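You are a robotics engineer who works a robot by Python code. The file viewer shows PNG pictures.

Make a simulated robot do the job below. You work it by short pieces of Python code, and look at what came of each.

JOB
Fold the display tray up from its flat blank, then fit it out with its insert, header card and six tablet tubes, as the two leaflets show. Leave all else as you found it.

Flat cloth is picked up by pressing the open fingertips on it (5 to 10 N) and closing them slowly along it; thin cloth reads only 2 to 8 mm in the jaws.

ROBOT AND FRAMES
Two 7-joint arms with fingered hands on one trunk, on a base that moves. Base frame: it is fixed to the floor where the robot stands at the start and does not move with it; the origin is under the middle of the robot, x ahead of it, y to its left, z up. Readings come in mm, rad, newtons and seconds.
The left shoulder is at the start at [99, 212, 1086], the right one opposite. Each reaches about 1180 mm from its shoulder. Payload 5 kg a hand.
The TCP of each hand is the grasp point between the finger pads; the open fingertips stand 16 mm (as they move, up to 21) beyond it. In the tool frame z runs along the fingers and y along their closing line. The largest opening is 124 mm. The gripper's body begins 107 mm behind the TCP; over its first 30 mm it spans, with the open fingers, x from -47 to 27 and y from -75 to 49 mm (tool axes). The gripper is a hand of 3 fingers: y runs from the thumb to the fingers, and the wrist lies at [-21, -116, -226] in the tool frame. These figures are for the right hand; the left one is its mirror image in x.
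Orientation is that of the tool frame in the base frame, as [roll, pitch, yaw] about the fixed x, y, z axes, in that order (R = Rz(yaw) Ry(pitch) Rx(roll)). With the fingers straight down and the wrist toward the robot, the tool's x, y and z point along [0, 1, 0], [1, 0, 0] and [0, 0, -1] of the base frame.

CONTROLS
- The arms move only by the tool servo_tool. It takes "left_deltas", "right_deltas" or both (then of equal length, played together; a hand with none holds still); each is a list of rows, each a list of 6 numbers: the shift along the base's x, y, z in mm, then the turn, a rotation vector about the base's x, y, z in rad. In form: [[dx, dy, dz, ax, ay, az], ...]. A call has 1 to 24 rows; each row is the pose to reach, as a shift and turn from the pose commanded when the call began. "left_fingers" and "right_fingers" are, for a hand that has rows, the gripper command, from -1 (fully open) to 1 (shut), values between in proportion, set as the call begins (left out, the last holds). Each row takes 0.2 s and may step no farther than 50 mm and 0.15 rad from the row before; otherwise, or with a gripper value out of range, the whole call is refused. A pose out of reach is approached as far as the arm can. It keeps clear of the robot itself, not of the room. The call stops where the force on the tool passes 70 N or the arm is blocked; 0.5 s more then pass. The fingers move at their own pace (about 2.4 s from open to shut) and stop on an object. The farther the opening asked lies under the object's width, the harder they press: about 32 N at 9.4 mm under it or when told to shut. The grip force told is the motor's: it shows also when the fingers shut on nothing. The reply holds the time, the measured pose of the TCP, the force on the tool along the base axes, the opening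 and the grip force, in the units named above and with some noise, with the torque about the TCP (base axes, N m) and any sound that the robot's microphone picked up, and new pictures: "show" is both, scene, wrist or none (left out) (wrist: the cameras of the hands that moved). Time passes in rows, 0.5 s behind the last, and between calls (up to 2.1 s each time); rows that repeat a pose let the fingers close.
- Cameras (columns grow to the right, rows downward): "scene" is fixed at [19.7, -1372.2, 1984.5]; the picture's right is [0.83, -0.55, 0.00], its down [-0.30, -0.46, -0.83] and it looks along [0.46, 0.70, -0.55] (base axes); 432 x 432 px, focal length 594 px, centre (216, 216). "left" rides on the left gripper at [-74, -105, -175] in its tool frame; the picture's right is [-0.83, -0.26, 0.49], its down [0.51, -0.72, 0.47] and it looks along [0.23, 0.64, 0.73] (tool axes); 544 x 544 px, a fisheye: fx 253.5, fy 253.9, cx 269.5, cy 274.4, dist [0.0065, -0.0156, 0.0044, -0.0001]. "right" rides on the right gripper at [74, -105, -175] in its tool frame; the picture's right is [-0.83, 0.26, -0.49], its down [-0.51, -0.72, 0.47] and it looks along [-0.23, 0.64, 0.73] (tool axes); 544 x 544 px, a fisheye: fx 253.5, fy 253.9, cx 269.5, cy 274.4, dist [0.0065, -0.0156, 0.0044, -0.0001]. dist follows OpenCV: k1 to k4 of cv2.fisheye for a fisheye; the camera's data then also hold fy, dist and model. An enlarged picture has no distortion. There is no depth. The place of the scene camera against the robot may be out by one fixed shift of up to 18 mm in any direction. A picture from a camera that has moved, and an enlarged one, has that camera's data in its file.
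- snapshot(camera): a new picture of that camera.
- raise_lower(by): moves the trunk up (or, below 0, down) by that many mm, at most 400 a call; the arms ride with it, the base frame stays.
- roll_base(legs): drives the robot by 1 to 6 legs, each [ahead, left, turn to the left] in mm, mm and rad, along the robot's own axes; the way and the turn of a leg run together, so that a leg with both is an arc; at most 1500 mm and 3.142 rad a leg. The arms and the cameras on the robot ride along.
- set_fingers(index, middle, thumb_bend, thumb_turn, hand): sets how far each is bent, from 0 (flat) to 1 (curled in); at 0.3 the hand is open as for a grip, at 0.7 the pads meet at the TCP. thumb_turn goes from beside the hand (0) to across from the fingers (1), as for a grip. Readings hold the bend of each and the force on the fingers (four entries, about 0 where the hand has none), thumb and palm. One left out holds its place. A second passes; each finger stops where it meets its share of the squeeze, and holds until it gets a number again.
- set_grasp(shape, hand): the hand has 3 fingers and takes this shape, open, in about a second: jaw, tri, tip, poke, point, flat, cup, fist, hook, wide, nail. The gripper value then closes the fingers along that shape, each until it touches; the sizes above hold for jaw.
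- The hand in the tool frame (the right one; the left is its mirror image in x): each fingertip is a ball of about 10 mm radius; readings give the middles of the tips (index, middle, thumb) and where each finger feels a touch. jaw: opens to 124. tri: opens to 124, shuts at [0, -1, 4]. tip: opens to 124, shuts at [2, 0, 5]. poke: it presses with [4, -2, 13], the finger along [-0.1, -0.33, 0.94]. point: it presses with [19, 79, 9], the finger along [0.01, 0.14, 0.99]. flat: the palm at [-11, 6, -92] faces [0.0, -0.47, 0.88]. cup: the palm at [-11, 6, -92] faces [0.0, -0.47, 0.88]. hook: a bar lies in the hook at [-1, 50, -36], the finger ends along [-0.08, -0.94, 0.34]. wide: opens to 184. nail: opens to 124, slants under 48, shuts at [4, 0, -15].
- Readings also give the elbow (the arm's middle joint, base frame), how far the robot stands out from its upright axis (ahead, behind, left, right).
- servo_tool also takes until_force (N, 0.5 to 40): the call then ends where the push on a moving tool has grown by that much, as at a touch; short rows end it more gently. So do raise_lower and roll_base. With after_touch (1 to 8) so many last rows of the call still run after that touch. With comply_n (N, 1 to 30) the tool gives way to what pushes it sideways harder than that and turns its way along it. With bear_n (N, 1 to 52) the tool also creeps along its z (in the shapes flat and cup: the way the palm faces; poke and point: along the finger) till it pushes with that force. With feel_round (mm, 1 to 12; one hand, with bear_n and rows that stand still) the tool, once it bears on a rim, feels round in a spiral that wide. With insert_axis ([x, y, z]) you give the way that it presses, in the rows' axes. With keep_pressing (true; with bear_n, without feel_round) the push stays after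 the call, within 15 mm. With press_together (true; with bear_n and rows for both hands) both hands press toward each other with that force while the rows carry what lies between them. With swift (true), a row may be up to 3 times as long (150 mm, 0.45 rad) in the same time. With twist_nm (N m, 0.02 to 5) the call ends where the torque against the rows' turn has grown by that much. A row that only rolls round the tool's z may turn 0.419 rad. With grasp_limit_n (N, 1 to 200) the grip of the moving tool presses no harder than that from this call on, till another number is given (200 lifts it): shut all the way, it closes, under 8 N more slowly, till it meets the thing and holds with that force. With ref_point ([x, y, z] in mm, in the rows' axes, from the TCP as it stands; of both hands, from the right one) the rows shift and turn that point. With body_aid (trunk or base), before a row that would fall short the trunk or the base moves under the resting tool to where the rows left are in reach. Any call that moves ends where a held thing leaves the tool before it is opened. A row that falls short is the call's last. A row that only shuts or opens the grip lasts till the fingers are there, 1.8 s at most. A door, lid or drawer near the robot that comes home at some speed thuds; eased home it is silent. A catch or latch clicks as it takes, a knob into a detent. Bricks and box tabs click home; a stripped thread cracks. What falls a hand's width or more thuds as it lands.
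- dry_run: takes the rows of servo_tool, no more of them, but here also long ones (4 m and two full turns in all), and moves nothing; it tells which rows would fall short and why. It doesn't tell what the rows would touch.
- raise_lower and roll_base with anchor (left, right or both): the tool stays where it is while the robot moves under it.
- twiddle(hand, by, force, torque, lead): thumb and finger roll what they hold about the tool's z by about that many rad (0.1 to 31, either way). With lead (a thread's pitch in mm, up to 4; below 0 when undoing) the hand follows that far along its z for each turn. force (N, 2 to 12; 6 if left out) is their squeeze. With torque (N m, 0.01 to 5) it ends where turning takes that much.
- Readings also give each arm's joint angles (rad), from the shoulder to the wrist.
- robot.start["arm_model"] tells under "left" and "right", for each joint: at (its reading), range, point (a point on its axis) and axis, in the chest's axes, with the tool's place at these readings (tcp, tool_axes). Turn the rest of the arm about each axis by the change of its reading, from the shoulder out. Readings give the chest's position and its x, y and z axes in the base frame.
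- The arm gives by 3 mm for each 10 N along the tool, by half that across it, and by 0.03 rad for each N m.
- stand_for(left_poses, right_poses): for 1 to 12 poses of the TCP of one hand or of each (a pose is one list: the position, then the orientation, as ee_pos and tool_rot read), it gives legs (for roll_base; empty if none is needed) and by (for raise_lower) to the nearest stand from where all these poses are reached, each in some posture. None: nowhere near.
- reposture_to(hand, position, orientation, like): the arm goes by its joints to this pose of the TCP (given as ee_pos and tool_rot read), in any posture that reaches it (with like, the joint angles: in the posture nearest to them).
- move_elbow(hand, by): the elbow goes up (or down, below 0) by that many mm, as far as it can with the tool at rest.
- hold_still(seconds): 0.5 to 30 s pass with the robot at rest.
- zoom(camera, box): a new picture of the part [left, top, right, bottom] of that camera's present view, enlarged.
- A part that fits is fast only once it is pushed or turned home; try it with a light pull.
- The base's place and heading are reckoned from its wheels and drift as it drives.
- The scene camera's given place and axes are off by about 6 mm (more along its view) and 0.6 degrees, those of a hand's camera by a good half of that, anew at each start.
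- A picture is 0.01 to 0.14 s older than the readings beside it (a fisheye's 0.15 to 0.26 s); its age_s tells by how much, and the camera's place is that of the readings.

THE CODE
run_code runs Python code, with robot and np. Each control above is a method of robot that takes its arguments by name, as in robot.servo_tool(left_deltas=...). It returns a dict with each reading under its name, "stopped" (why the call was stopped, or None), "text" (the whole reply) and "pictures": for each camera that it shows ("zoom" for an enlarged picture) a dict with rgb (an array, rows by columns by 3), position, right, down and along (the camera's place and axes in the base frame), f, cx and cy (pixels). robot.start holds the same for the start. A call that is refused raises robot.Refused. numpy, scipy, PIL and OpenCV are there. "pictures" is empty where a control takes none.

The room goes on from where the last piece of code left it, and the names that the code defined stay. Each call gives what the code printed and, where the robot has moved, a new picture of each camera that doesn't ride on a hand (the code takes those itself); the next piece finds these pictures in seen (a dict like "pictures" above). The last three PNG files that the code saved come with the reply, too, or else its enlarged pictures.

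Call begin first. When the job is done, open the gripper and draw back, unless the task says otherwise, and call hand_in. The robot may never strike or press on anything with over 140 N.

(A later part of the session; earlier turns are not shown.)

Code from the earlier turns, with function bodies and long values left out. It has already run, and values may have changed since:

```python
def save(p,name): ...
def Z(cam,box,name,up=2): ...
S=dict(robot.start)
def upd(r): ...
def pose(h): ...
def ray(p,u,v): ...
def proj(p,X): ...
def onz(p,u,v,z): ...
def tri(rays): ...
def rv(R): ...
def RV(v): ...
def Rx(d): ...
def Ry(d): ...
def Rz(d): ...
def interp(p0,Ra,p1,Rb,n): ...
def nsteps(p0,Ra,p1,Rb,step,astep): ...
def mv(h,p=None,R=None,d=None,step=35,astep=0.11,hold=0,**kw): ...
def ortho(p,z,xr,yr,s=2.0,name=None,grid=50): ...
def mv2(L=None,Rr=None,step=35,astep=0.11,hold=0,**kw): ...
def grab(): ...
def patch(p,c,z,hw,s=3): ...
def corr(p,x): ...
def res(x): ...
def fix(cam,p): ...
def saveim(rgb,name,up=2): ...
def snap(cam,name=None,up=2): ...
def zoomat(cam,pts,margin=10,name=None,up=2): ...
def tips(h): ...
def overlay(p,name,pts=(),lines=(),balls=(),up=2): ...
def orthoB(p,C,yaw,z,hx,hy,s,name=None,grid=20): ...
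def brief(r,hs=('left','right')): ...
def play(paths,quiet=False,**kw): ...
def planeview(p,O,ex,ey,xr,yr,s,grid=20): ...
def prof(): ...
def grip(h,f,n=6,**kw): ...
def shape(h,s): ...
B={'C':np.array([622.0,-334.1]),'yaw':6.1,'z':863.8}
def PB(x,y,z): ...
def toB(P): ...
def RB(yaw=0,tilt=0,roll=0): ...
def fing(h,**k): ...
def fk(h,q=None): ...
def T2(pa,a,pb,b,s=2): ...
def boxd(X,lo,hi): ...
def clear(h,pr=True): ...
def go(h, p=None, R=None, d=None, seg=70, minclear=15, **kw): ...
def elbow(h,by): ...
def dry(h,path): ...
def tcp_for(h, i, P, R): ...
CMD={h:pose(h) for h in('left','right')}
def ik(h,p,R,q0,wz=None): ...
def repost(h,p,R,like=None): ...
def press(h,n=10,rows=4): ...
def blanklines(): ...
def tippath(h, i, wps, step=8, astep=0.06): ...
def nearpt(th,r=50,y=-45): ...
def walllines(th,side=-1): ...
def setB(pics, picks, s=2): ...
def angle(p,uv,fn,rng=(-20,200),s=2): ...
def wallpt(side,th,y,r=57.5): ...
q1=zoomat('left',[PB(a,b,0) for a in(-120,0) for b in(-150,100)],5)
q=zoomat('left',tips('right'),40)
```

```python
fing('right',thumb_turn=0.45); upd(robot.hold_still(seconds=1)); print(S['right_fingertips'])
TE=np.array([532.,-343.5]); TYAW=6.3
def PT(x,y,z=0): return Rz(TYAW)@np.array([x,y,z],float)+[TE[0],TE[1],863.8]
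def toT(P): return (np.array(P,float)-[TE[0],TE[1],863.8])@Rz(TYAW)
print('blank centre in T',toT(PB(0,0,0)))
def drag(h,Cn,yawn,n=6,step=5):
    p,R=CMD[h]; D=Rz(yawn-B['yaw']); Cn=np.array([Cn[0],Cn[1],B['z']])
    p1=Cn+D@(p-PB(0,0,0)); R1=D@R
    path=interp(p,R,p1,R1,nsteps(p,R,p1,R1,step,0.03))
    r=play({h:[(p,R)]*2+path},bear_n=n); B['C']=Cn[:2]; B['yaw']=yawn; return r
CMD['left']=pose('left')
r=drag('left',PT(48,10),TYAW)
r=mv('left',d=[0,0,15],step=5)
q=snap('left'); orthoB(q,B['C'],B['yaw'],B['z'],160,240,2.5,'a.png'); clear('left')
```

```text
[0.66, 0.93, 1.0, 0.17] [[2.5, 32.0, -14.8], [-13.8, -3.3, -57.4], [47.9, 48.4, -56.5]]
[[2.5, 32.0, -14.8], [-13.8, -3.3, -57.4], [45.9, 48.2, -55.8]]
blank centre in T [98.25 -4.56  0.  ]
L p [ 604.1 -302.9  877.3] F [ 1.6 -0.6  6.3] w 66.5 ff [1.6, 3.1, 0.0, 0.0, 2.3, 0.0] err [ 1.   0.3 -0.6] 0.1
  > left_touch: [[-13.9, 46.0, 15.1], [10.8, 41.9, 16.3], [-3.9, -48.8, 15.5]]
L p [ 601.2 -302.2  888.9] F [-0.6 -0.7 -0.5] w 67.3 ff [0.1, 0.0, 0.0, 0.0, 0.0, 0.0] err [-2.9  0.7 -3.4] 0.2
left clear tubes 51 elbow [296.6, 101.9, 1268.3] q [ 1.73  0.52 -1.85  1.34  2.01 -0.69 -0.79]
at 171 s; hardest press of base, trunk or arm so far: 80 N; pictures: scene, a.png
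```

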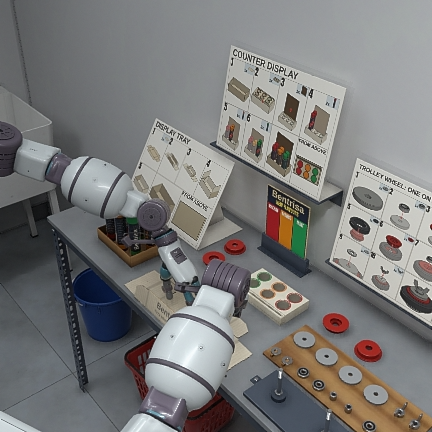

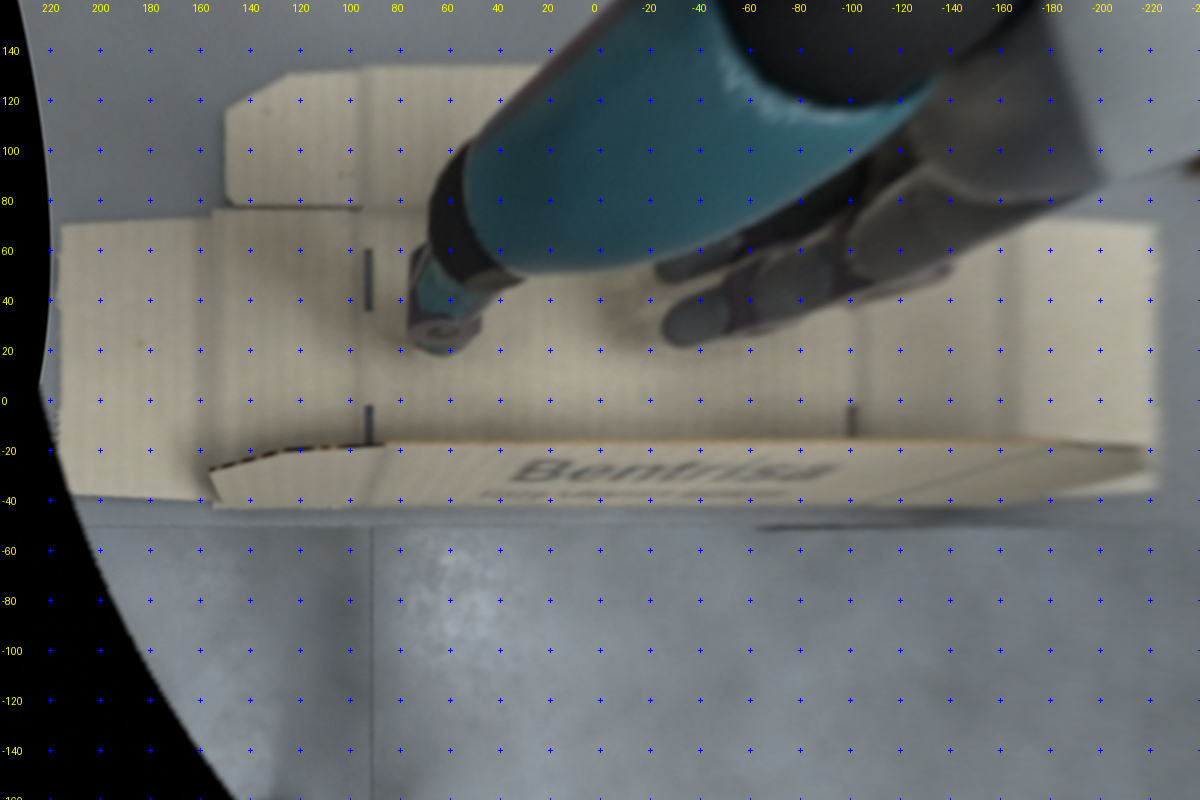

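```python
def shiftB(dx,dy,dyaw=0):
    B['C']=PB(dx,dy,0)[:2]; B['yaw']+=dyaw; print('B',B['C'],B['yaw'],'T',toT(PB(0,0,0)))
shiftB(17.3,-4.2)
r=mv('left',PB(-13,42,22),RB(-88),step=8,left_fingers=0.0,hold=3); clear('left')
r=mv('left',PB(-13,42,16),step=3)
press('left',8)
r=drag('left',PT(48,15),TYAW,n=8,step=3)
press('left',22)
q=snap('left'); orthoB(q,B['C'],B['yaw'],B['z'],160,240,2.5,'a.png'); clear('left'); print(toB(tips('left')))
q=snap('right'); orthoB(q,B['C'],B['yaw'],B['z'],220,240,2,'b.png');
```

```text
B [ 596.27 -330.57] 6.3 T [65.3  5.8  0. ]
L p [ 575.  -290.6  882.1] F [-0.5 -1.5  0.9] w 62.0 ff [0.0, 0.1, 0.0, 0.1, 0.0, 0.1] err [-3.7 -0.4 -3.7] 0.4
  > left_mean force: [-0.29, 0.18, 0.14]
  > right_mean force: [-0.12, -0.14, -0.07]
left clear tubes 43 elbow [283.7, 117.6, 1267.8] q [ 1.72  0.56 -1.84  1.4   2.04 -0.71 -0.89]
L p [ 576.7 -290.3  876.5] F [0.2 0.8 3.6] w 62.1 ff [0.2, 1.1, 0.0, 0.0, 2.5, 0.0] err [-2.  -0.1 -3.3] 0.4
  > left_touch: [-, [10.4, 39.7, 15.8], [-6.3, -47.2, 15.3]]
L p [ 576.  -290.7  877.8] F [-1.5  0.4  7.7] w 62.1 ff [0.0, 3.1, 0.1, 0.0, 3.9, 0.1] err [-2.7 -0.5 -2. ] 0.4
  > left_mean force: [-0.4, -0.27, 7.61]
  > left_still pressing with: 8
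  > left_touch: [-, [10.6, 38.9, 16.1], [-5.1, -47.0, 15.8]]
  > right_mean force: [-0.29, 0.01, 0.09]
L p [ 559.  -283.3  877.2] F [ 1.7 -0.3  7.8] w 61.7 ff [0.9, 0.0, 0.1, 0.0, 6.6, 0.1] err [ 1.2  0.2 -0.6] 0.3
  > left_touch: [[-14.1, 43.1, 16.3], -, [-6.0, -47.5, 16.4]]
L p [ 558.8 -283.9  878.4] F [ 0.3  0.7 22.4] w 62.6 ff [6.7, 2.6, 0.0, 0.0, 13.4, 0.0] err [-0.2 -0.6  1.2] 0.3
  > left_mean force: [0.92, 0.12, 19.22]
  > left_still pressing with: 22
  > left_touch: [[-13.5, 42.8, 16.4], [11.5, 37.9, 16.3], [-6.2, -48.5, 15.2]]
  > right_mean force: [0.18, 0.05, -0.1]
left clear tubes 47 elbow [279.2, 129.5, 1265.3] q [ 1.71  0.6  -1.85  1.45  2.   -0.69 -0.85]
[[-21.63   1.73   9.67]
 [  1.81   0.81   9.9 ]
 [-15.81  83.08  11.15]]
at 178 s; hardest press of base, trunk or arm so far: 80 N; pictures: scene, a.png, b.png
```

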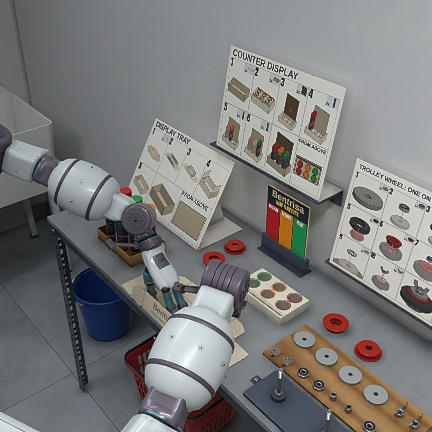

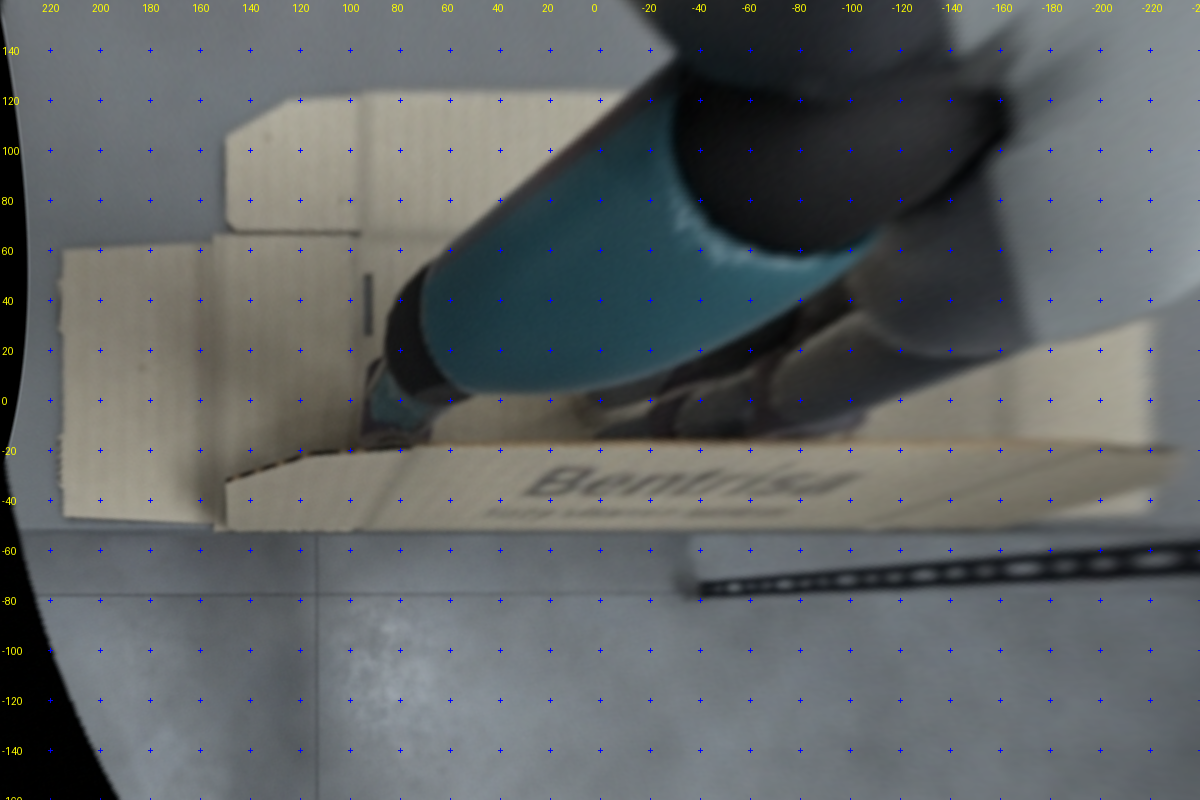

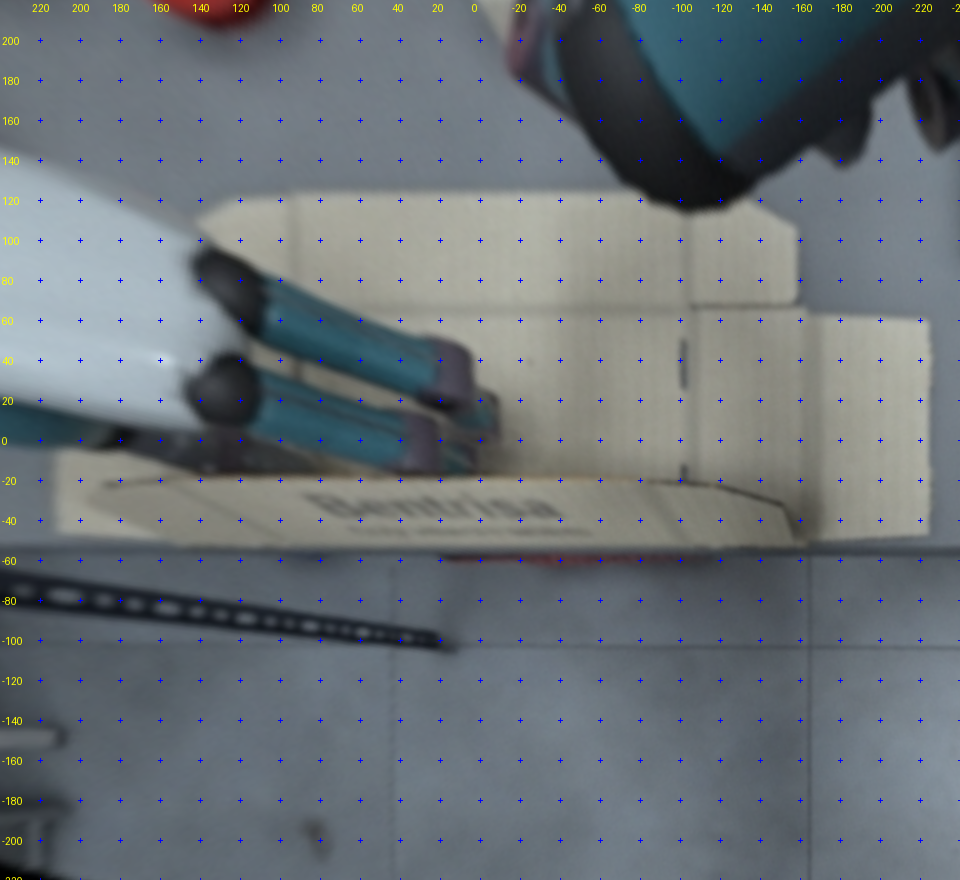

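```python
shiftB(7,-4.5)
R=RB(15,0)
r=go('right',tcp_for('right',0,PB(137,-72,90),RB(25,0)),RB(25,0))
r=go('right',tcp_for('right',0,PB(137,-72,20),R),R,step=15)
r=mv('right',d=[0,0,-18],step=1.5,until_force=3)
print(toB(tips('right')))
q=zoomat('right',[PB(a,b,0) for a in(60,170) for b in(-130,-20)],5); overlay(q,'a.png',lines=blanklines(),balls=tips('right'))
q=zoomat('left',[PB(a,b,0) for a in(60,170) for b in(-130,-20)],5); overlay(q,'b.png',lines=blanklines(),balls=tips('right'))
```

```text
B [ 585.52 -327.03] 6.3 T [55.  10.5  0. ]
R p [ 704.  -402.9  938.8] F [ 0.3 -0.5  1.1] w 45.7 ff [0.0, 0.0, 0.0, 0.0, 0.0, 0.0] err [ 0.5 -0.6 -0.2] 0.4
  > left_still pressing with: 22
  > left_touch: [[-14.2, 42.2, 16.1], [11.4, 38.6, 16.8], [-5.1, -46.6, 15.5]]
right clear axles 133 elbow [237.8, -686.7, 1070.9] q [ 1.18  0.38 -0.74  1.32  0.8  -1.2   0.01]
R p [ 699.3 -398.2  869.1] F [0.6 0.3 0.1] w 45.6 ff [0.0, 0.0, 0.0, 0.2, 0.0, 0.0] err [-1.4 -0.7  0.1] 0.3
  > left_still pressing with: 22
  > left_touch: [[-15.2, 43.3, 17.1], [12.6, 39.0, 15.7], [-5.6, -47.4, 15.1]]
right clear axles 118 elbow [215.7, -672.6, 1036.8] q [ 1.09  0.35 -0.74  1.3   0.61 -1.12  0.2 ]
R p [ 701.  -397.3  855.3] F [0.5 0.  1.5] w 45.6 ff [1.4, 0.1, 0.1, 0.0, 0.0, 0.1] err [0.3 0.2 4.3] 0.4
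STOPPED stopped in row 12 (right hand): the force on the tool changed by as much as was asked; the commanded pose now lies on the row's line, as far along as the tool got
  > left_still pressing with: 22
  > left_touch: [[-12.4, 42.5, 16.6], [10.8, 39.4, 16.2], [-4.9, -46.8, 15.1]]
  > right_touch: [[7.7, 27.4, -3.3], -, -]
  > stopped in row 12 (right hand): the force on the tool changed by as much as was asked; the commanded pose now lies on the row's line, as far along as the tool got
[[137.09 -70.51   7.19]
 [107.23 -96.95  48.84]
 [140.95 -25.87  46.3 ]]
at 186 s; hardest press of base, trunk or arm so far: 80 N; pictures: scene, a.png, b.png
```

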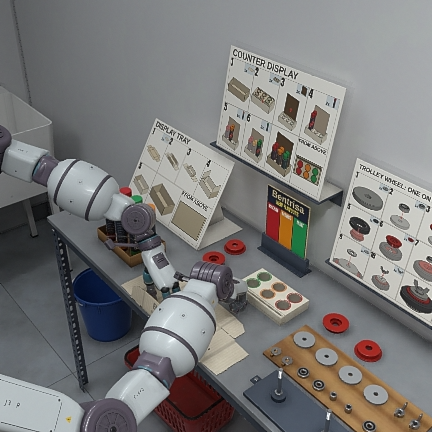

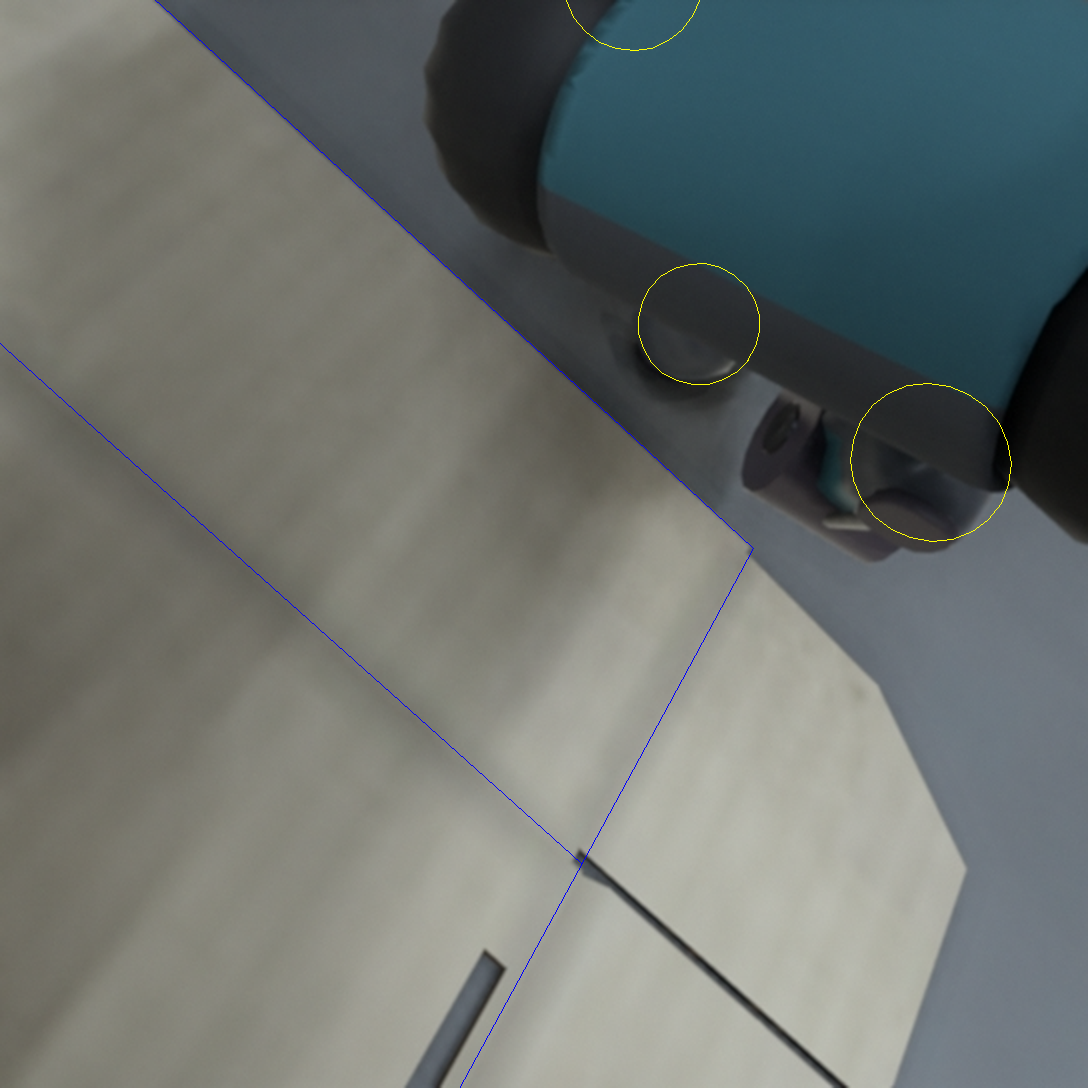

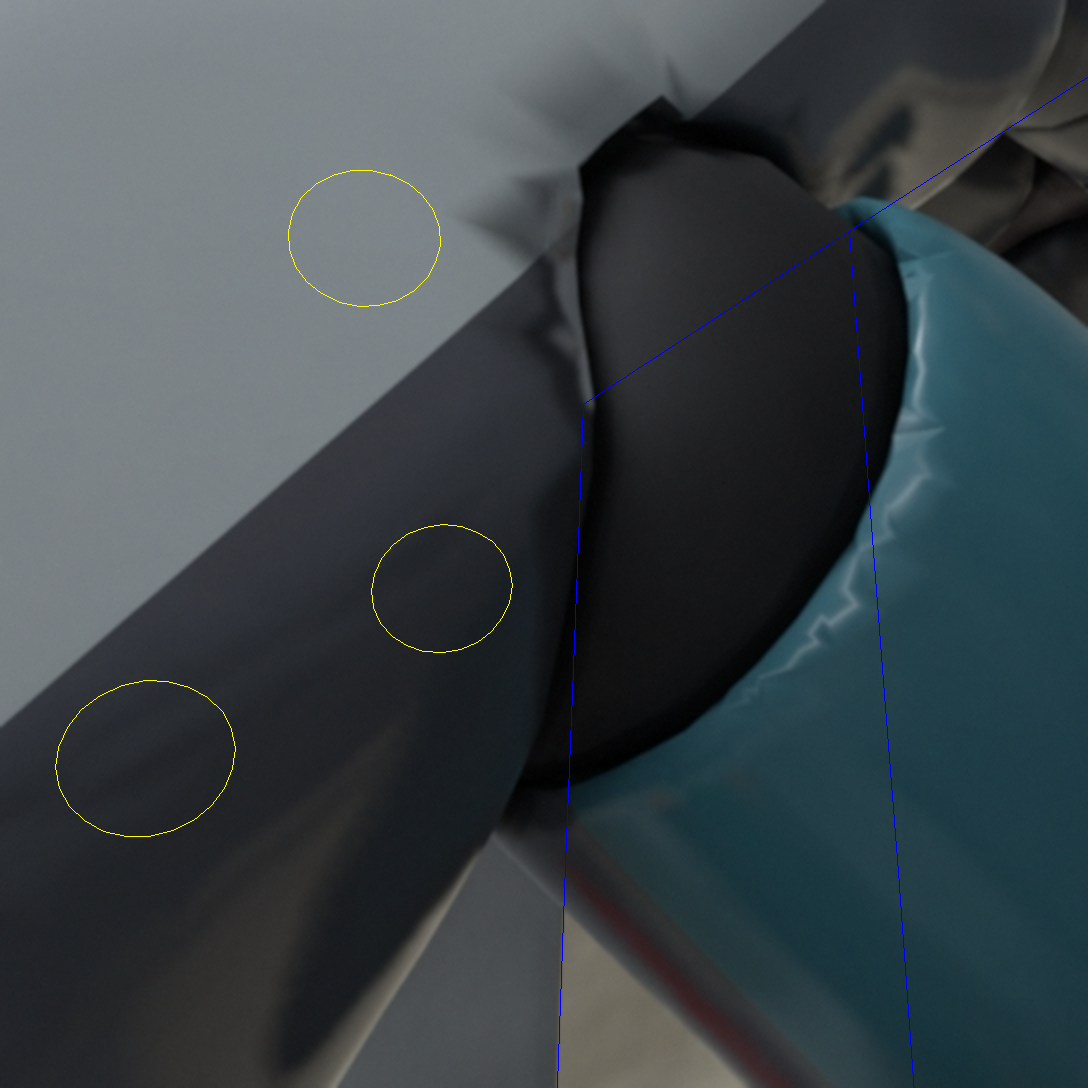

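```python
CMD['right']=pose('right')
for k in range(5):
    p0,R=CMD['right']; dx=[-9,-4,-3,-3,-3][k]
    path=interp(p0,R,p0+Rz(B['yaw'])@[dx,0,0],R,3)
    r=play({'right':path},bear_n=3,quiet=True)
    print(toB(tips('right'))[0],np.array(S['right_ft_force']),S['right_finger forces'][0],r.get('right_touch'),S['left_ft_force'])
    if abs(S['right_ft_force'][0])>8: break
q=zoomat('right',[PB(a,b,0) for a in(60,170) for b in(-130,-20)],5); overlay(q,'a.png',lines=blanklines(),balls=tips('right'))
```

```text
[128.   -72.8    6.55] [ 0.2 -0.6  3.2] 2.7 [[8.0, 26.6, -3.3], None, None] [-0.7, 1.2, 22.0]
[123.64 -72.48   6.25] [1.7 0.2 3.9] 3.4 [[7.5, 26.9, -5.1], None, None] [-0.2, -0.3, 21.7]
[123.05 -71.35   6.56] [2.4 1.3 2.2] 4.3 [[7.3, 29.2, -5.4], None, None] [0.1, 1.0, 23.5]
[122.06 -72.6    6.63] [4.9 1.6 3.4] 6.4 [[6.3, 28.8, -4.9], None, None] [0.5, 0.7, 23.8]
[120.27 -71.14   6.49] [ 6.  -0.1  3.1] 9.0 [[5.6, 31.2, -5.4], None, None] [-0.7, 0.1, 23.2]
at 191 s; hardest press of base, trunk or arm so far: 80 N; pictures: scene, a.png
```

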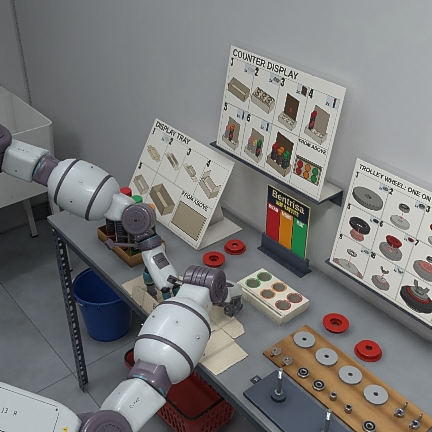

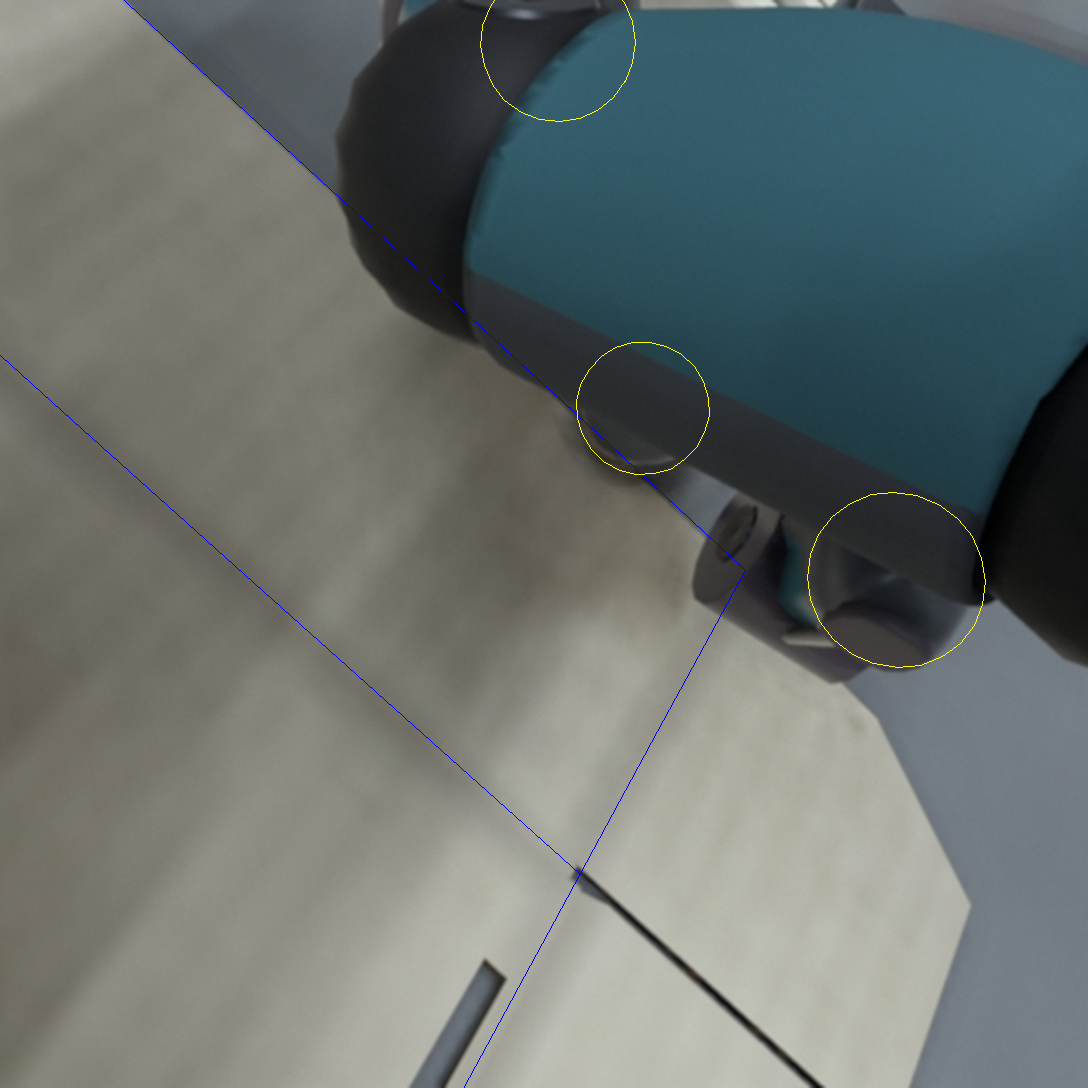

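```python
CMD['right']=pose('right')
for dx,dz in[(0,3),(-0.4,3),(-0.8,4),(-1.2,4)]:
    r=mv('right',d=Rz(B['yaw'])@[dx,0,dz],step=1.5,quiet=True)
    print(toB(tips('right'))[0],np.array(S['right_ft_force']),S['right_finger forces'][0],r.get('right_touch'),S['left_ft_force'])
q=zoomat('right',[PB(a,b,0) for a in(60,170) for b in(-130,-20)],5); overlay(q,'a.png',lines=blanklines(),balls=tips('right'))
```

```text
[120.34 -70.7    6.98] [ 4.7 -1.3  0.2] 5.4 [[3.7, 31.5, -5.4], None, None] [-2.1, 0.6, 21.3]
[119.63 -71.63  10.67] [ 5.7 -1.8 -0.2] 6.9 [[3.7, 31.3, -4.0], None, None] [-3.0, 0.2, 22.4]
[118.78 -71.13  14.17] [ 4.5 -1.6 -1.1] 6.6 [[2.8, 31.2, -4.0], None, None] [-2.3, -0.4, 21.0]
[118.88 -72.96  17.47] [ 5.6 -0.9 -1.8] 6.3 [[3.0, 30.7, -4.0], None, None] [-1.4, -0.1, 22.2]
at 195 s; hardest press of base, trunk or arm so far: 80 N; pictures: scene, a.png
```

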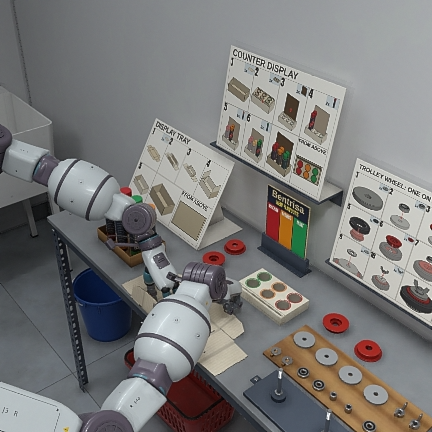

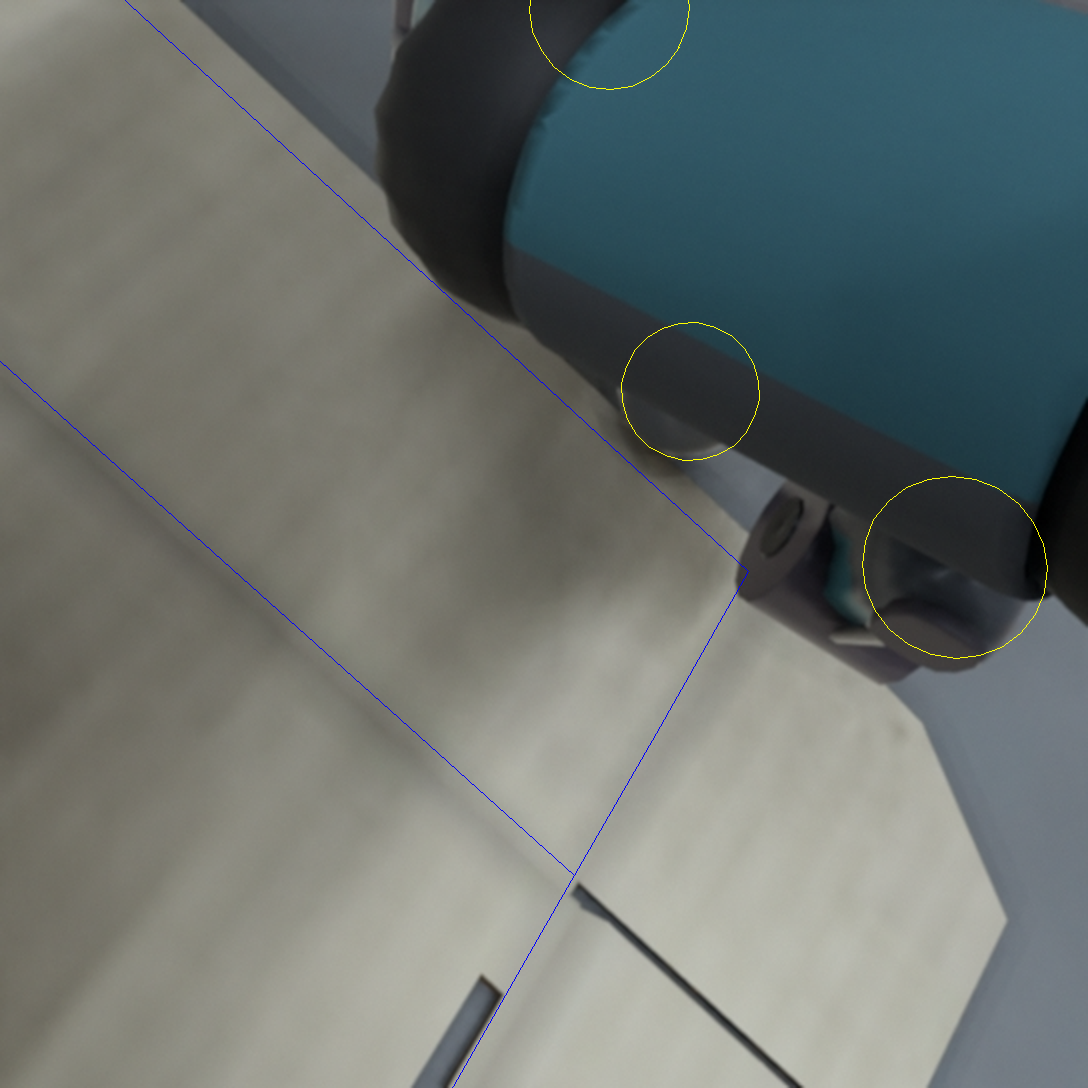

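```python
shiftB(-1.5,0,-0.6)
b0=toB(tips('right'))[0]; print(b0)
cp=b0+[-3.5,0,-9.5]; rr=np.hypot(cp[0]-58.5,cp[2]+1.5); th0=np.degrees(np.arctan2(cp[2]+1.5,cp[0]-58.5)); print(rr,th0)
off=CMD['right'][0]-pose('right')[0]; print(off)
for th in(20,30,40,50,58):
    t=np.radians(th); P=PB(58.5+(rr+0.5)*np.cos(t)+3.5,b0[1],-1.5+(rr+0.5)*np.sin(t)+9.5)+off
    r=play({'right':tippath('right',0,[(P,CMD['right'][1])],step=2.5)},quiet=True)
    print(th,toB(tips('right'))[0],np.array(S['right_ft_force']),S['right_finger forces'],r.get('right_touch'),S['left_ft_force'])
    if S['right_finger forces'][0]<0.5: break
upd(robot.hold_still(seconds=4))
q=zoomat('right',[PB(a,b,0) for a in(30,170) for b in(-160,-20)],5); overlay(q,'a.png',lines=walllines(55,1),balls=tips('right'))
q=zoomat('left',[PB(a,b,0) for a in(30,130) for b in(160,20)],5); overlay(q,'b.png',lines=walllines(55,1),balls=tips('right'))
```

```text
B [ 584.02 -327.19] 5.7 T [53.5 10.5  0. ]
[121.14 -71.69  17.47]
59.895173452101595 9.097145107403522
[-1.09  1.64  2.8 ]
20 [117.64 -70.6   26.2 ] [ 4.  -0.7 -0.6] [6.3, 0.0, 0.1, 0.0, 0.0, 0.0] [[2.1, 31.1, -4.2], None, None] [-1.7, 1.0, 22.4]
30 [111.05 -71.59  37.26] [ 3.  -2.3 -0.8] [5.2, 0.0, 0.0, 0.1, 0.0, 0.0] [[1.2, 28.7, -4.9], None, None] [-0.8, 0.3, 22.9]
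40 [104.59 -70.89  46.52] [ 1.2 -0.2 -1.8] [2.2, 0.0, 0.0, 0.1, 0.0, 0.1] [[7.2, 27.9, -4.2], None, None] [-1.2, -1.1, 21.1]
50 [ 97.41 -69.51  54.49] [ 0.2 -0.4  0. ] [0.0, 0.0, 0.1, 0.0, 0.0, 0.0] None [0.3, 0.5, 21.7]
at 204 s; hardest press of base, trunk or arm so far: 80 N; pictures: scene, a.png, b.png
```

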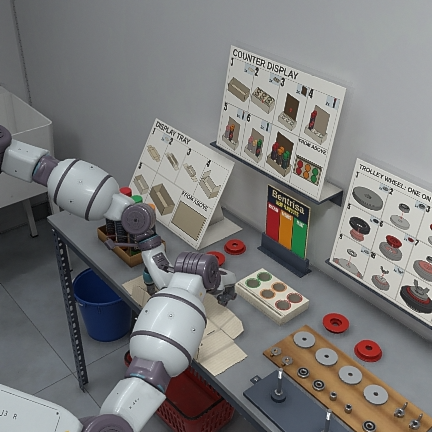

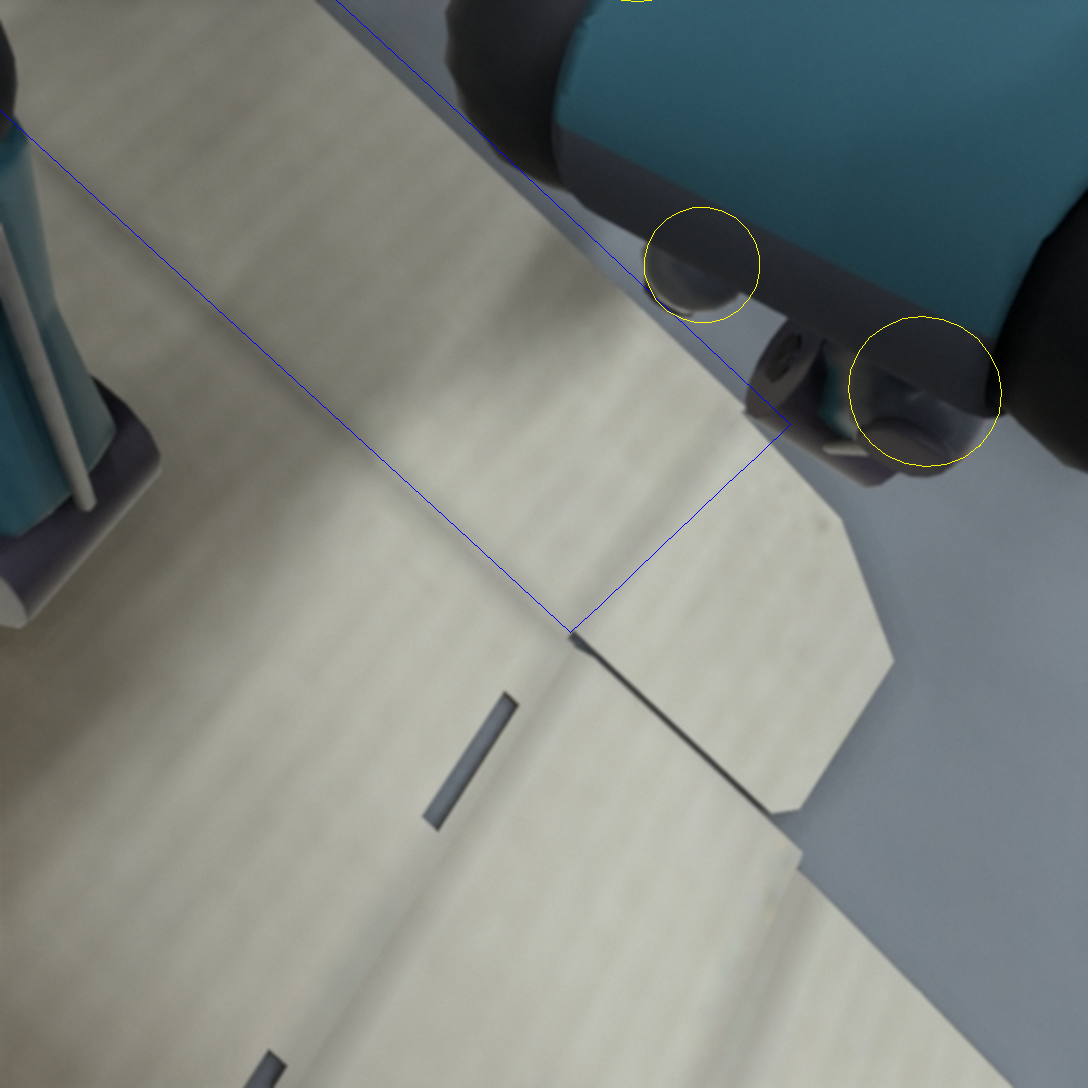

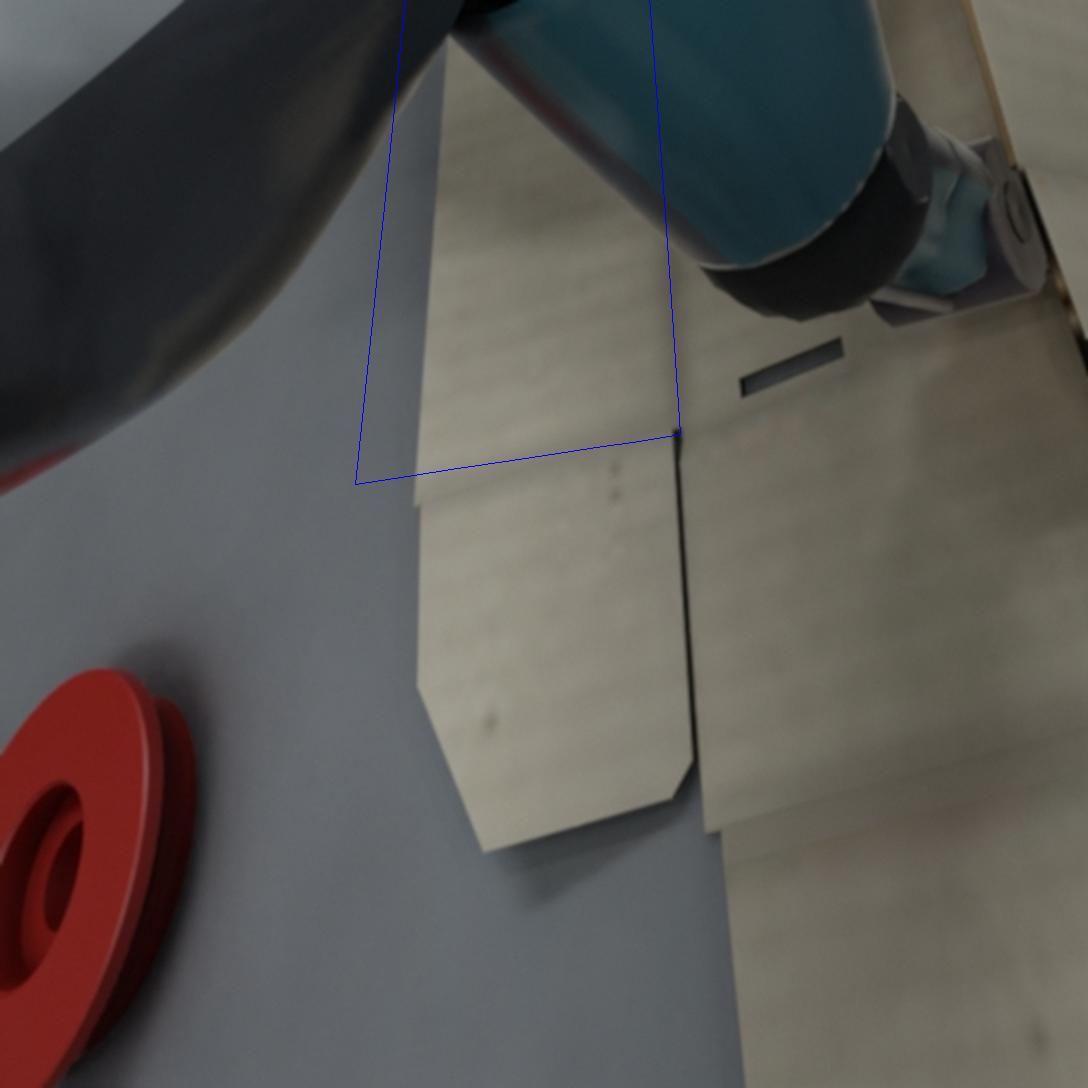

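```python
print(angle(q,(415,505),lambda t:wallpt(1,t,99)))
R=RB(15,0)
r=play({'right':tippath('right',0,[(PB(132,-66,50),R),(PB(132,-66,9.5),R),(PB(116,-66,9.5),R)],step=6)})
print(toB(tips('right'))[0])
r=play({'right':tippath('right',0,[(PB(107,-66,10),R)],step=3)})
q=zoomat('right',[PB(a,b,0) for a in(30,170) for b in(-160,-20)],5); overlay(q,'a.png',lines=walllines(25,1),balls=tips('right'))
```

```text
(np.float64(16.5), np.float64(7.9))
R p [ 674.9 -394.5  857.7] F [-0.2 -0.1 -0.6] w 45.8 ff [0.5, 0.0, 0.1, 0.1, 0.0, 0.0] err [-2.3  1.1 -1.5] 0.6
  > left_still pressing with: 22
  > left_touch: [[-13.8, 43.2, 16.1], [11.3, 38.2, 16.0], [-5.6, -47.3, 15.7]]
  > right_touch: [[4.5, 28.6, -23.0], -, -]
[113.89 -64.43   7.69]
R p [ 667.3 -397.2  858.3] F [ 4.8 -0.2  1.7] w 46.2 ff [3.3, 4.2, 0.1, 0.0, 0.0, 0.1] err [-0.9 -0.7 -1.4] 0.7
  > left_still pressing with: 22
  > left_touch: [[-15.0, 42.8, 16.0], [11.9, 39.2, 15.3], [-5.4, -46.7, 17.0]]
  > right_touch: [[3.6, 33.9, -22.7], [-16.7, 31.2, -25.9], -]
at 209 s; hardest press of base, trunk or arm so far: 80 N; pictures: scene, a.png
```

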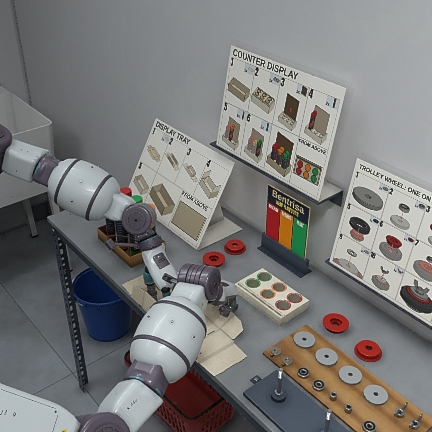

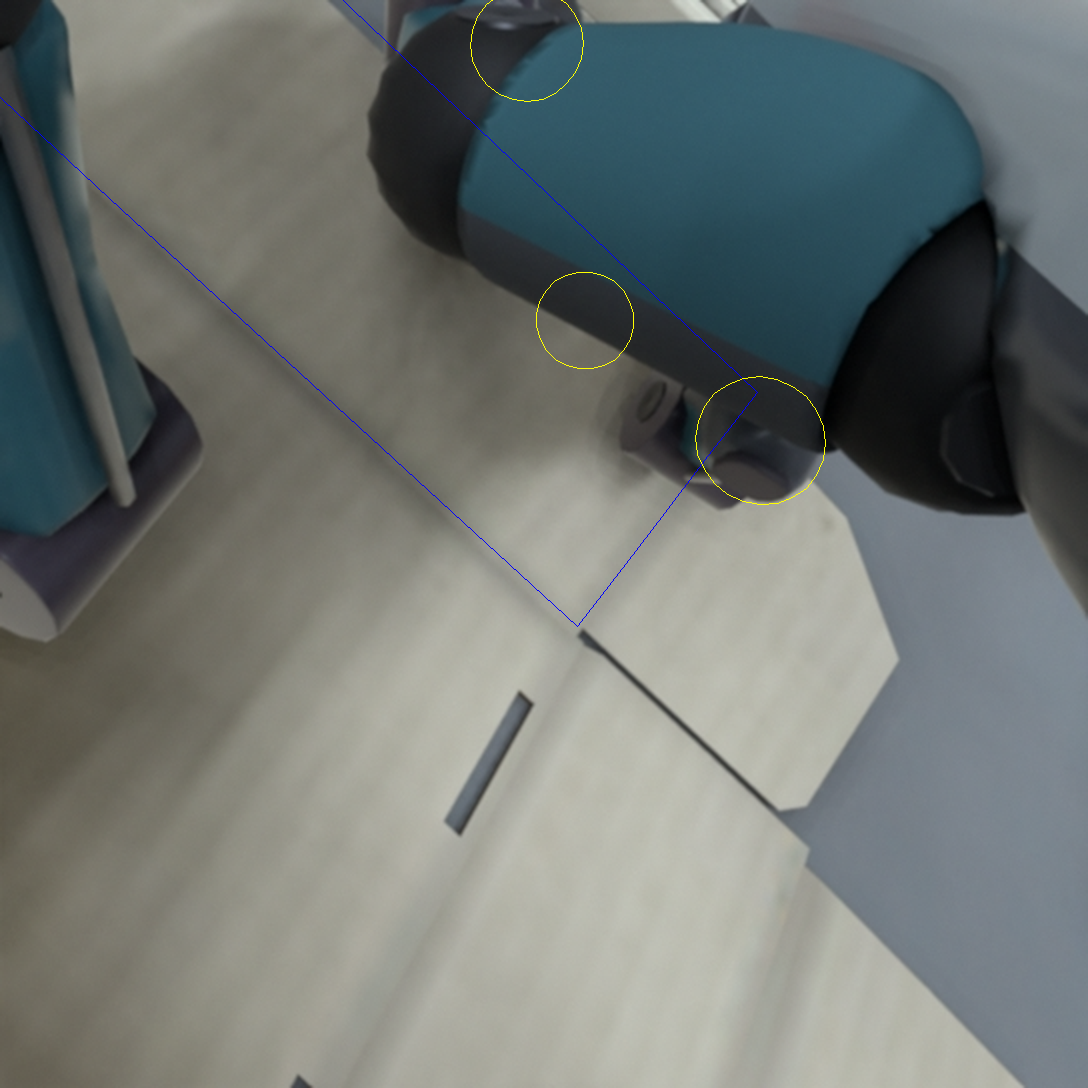

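```python
r=play({'right':tippath('right',0,[(PB(111,-66,10),R)],step=3)},quiet=True)
fing('right',middle=1.0)
def farpt(th,rt=52,y=-66,o=11.5):
    t=np.radians(th); return PB(58.5+rt*np.cos(t)+o*np.sin(t),y,-1+rt*np.sin(t)-o*np.cos(t))
for ths in[(30,37,45),(52,60,68),(75,82,90)]:
    wps=[(farpt(th,51,-68),RB(15+(th-25)*0.45,0)) for th in ths]
    r=play({'right':tippath('right',0,wps,step=4)},quiet=True)
    print(ths[-1],toB(tips('right'))[0],np.array(S['right_ft_force']),S['right_finger forces'],r.get('right_touch'),S['left_ft_force'])
    if r['short'] or np.linalg.norm(S['right_ft_force'])>10: break
q=zoomat('right',[PB(a,b,0) for a in(-30,140) for b in(-160,20)],5); overlay(q,'a.png',lines=walllines(90,1),balls=tips('right'))
q=zoomat('left',[PB(a,b,0) for a in(0,130) for b in(160,20)],5); overlay(q,'b.png',lines=walllines(90,1),balls=tips('right'))
```

```text
[0.65, 0.98, 0.99, 0.19] [[3.0, 32.6, -14.6], [-14.7, -5.5, -65.4], [46.2, 47.6, -54.1]]
45 [101.45 -67.02  24.05] [ 0.6  1.2 -2.3] [2.0, 0.0, 0.1, 0.1, 0.0, 0.0] [[5.1, 27.7, -19.8], None, None] [-1.3, -0.1, 23.2]
68 [ 86.55 -67.61  38.43] [ 1.2  1.1 -2.1] [2.4, 0.1, 0.0, 0.1, 0.0, 0.0] [[7.1, 28.6, -17.2], None, None] [-1.0, -0.8, 21.7]
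90 [ 69.47 -66.94  47.22] [ 1.4  0.4 -0.7] [1.6, 0.1, 0.1, 0.0, 0.0, 0.1] [[8.8, 28.2, -14.5], None, None] [-1.4, 0.4, 20.5]
at 216 s; hardest press of base, trunk or arm so far: 80 N; pictures: scene, a.png, b.png
```

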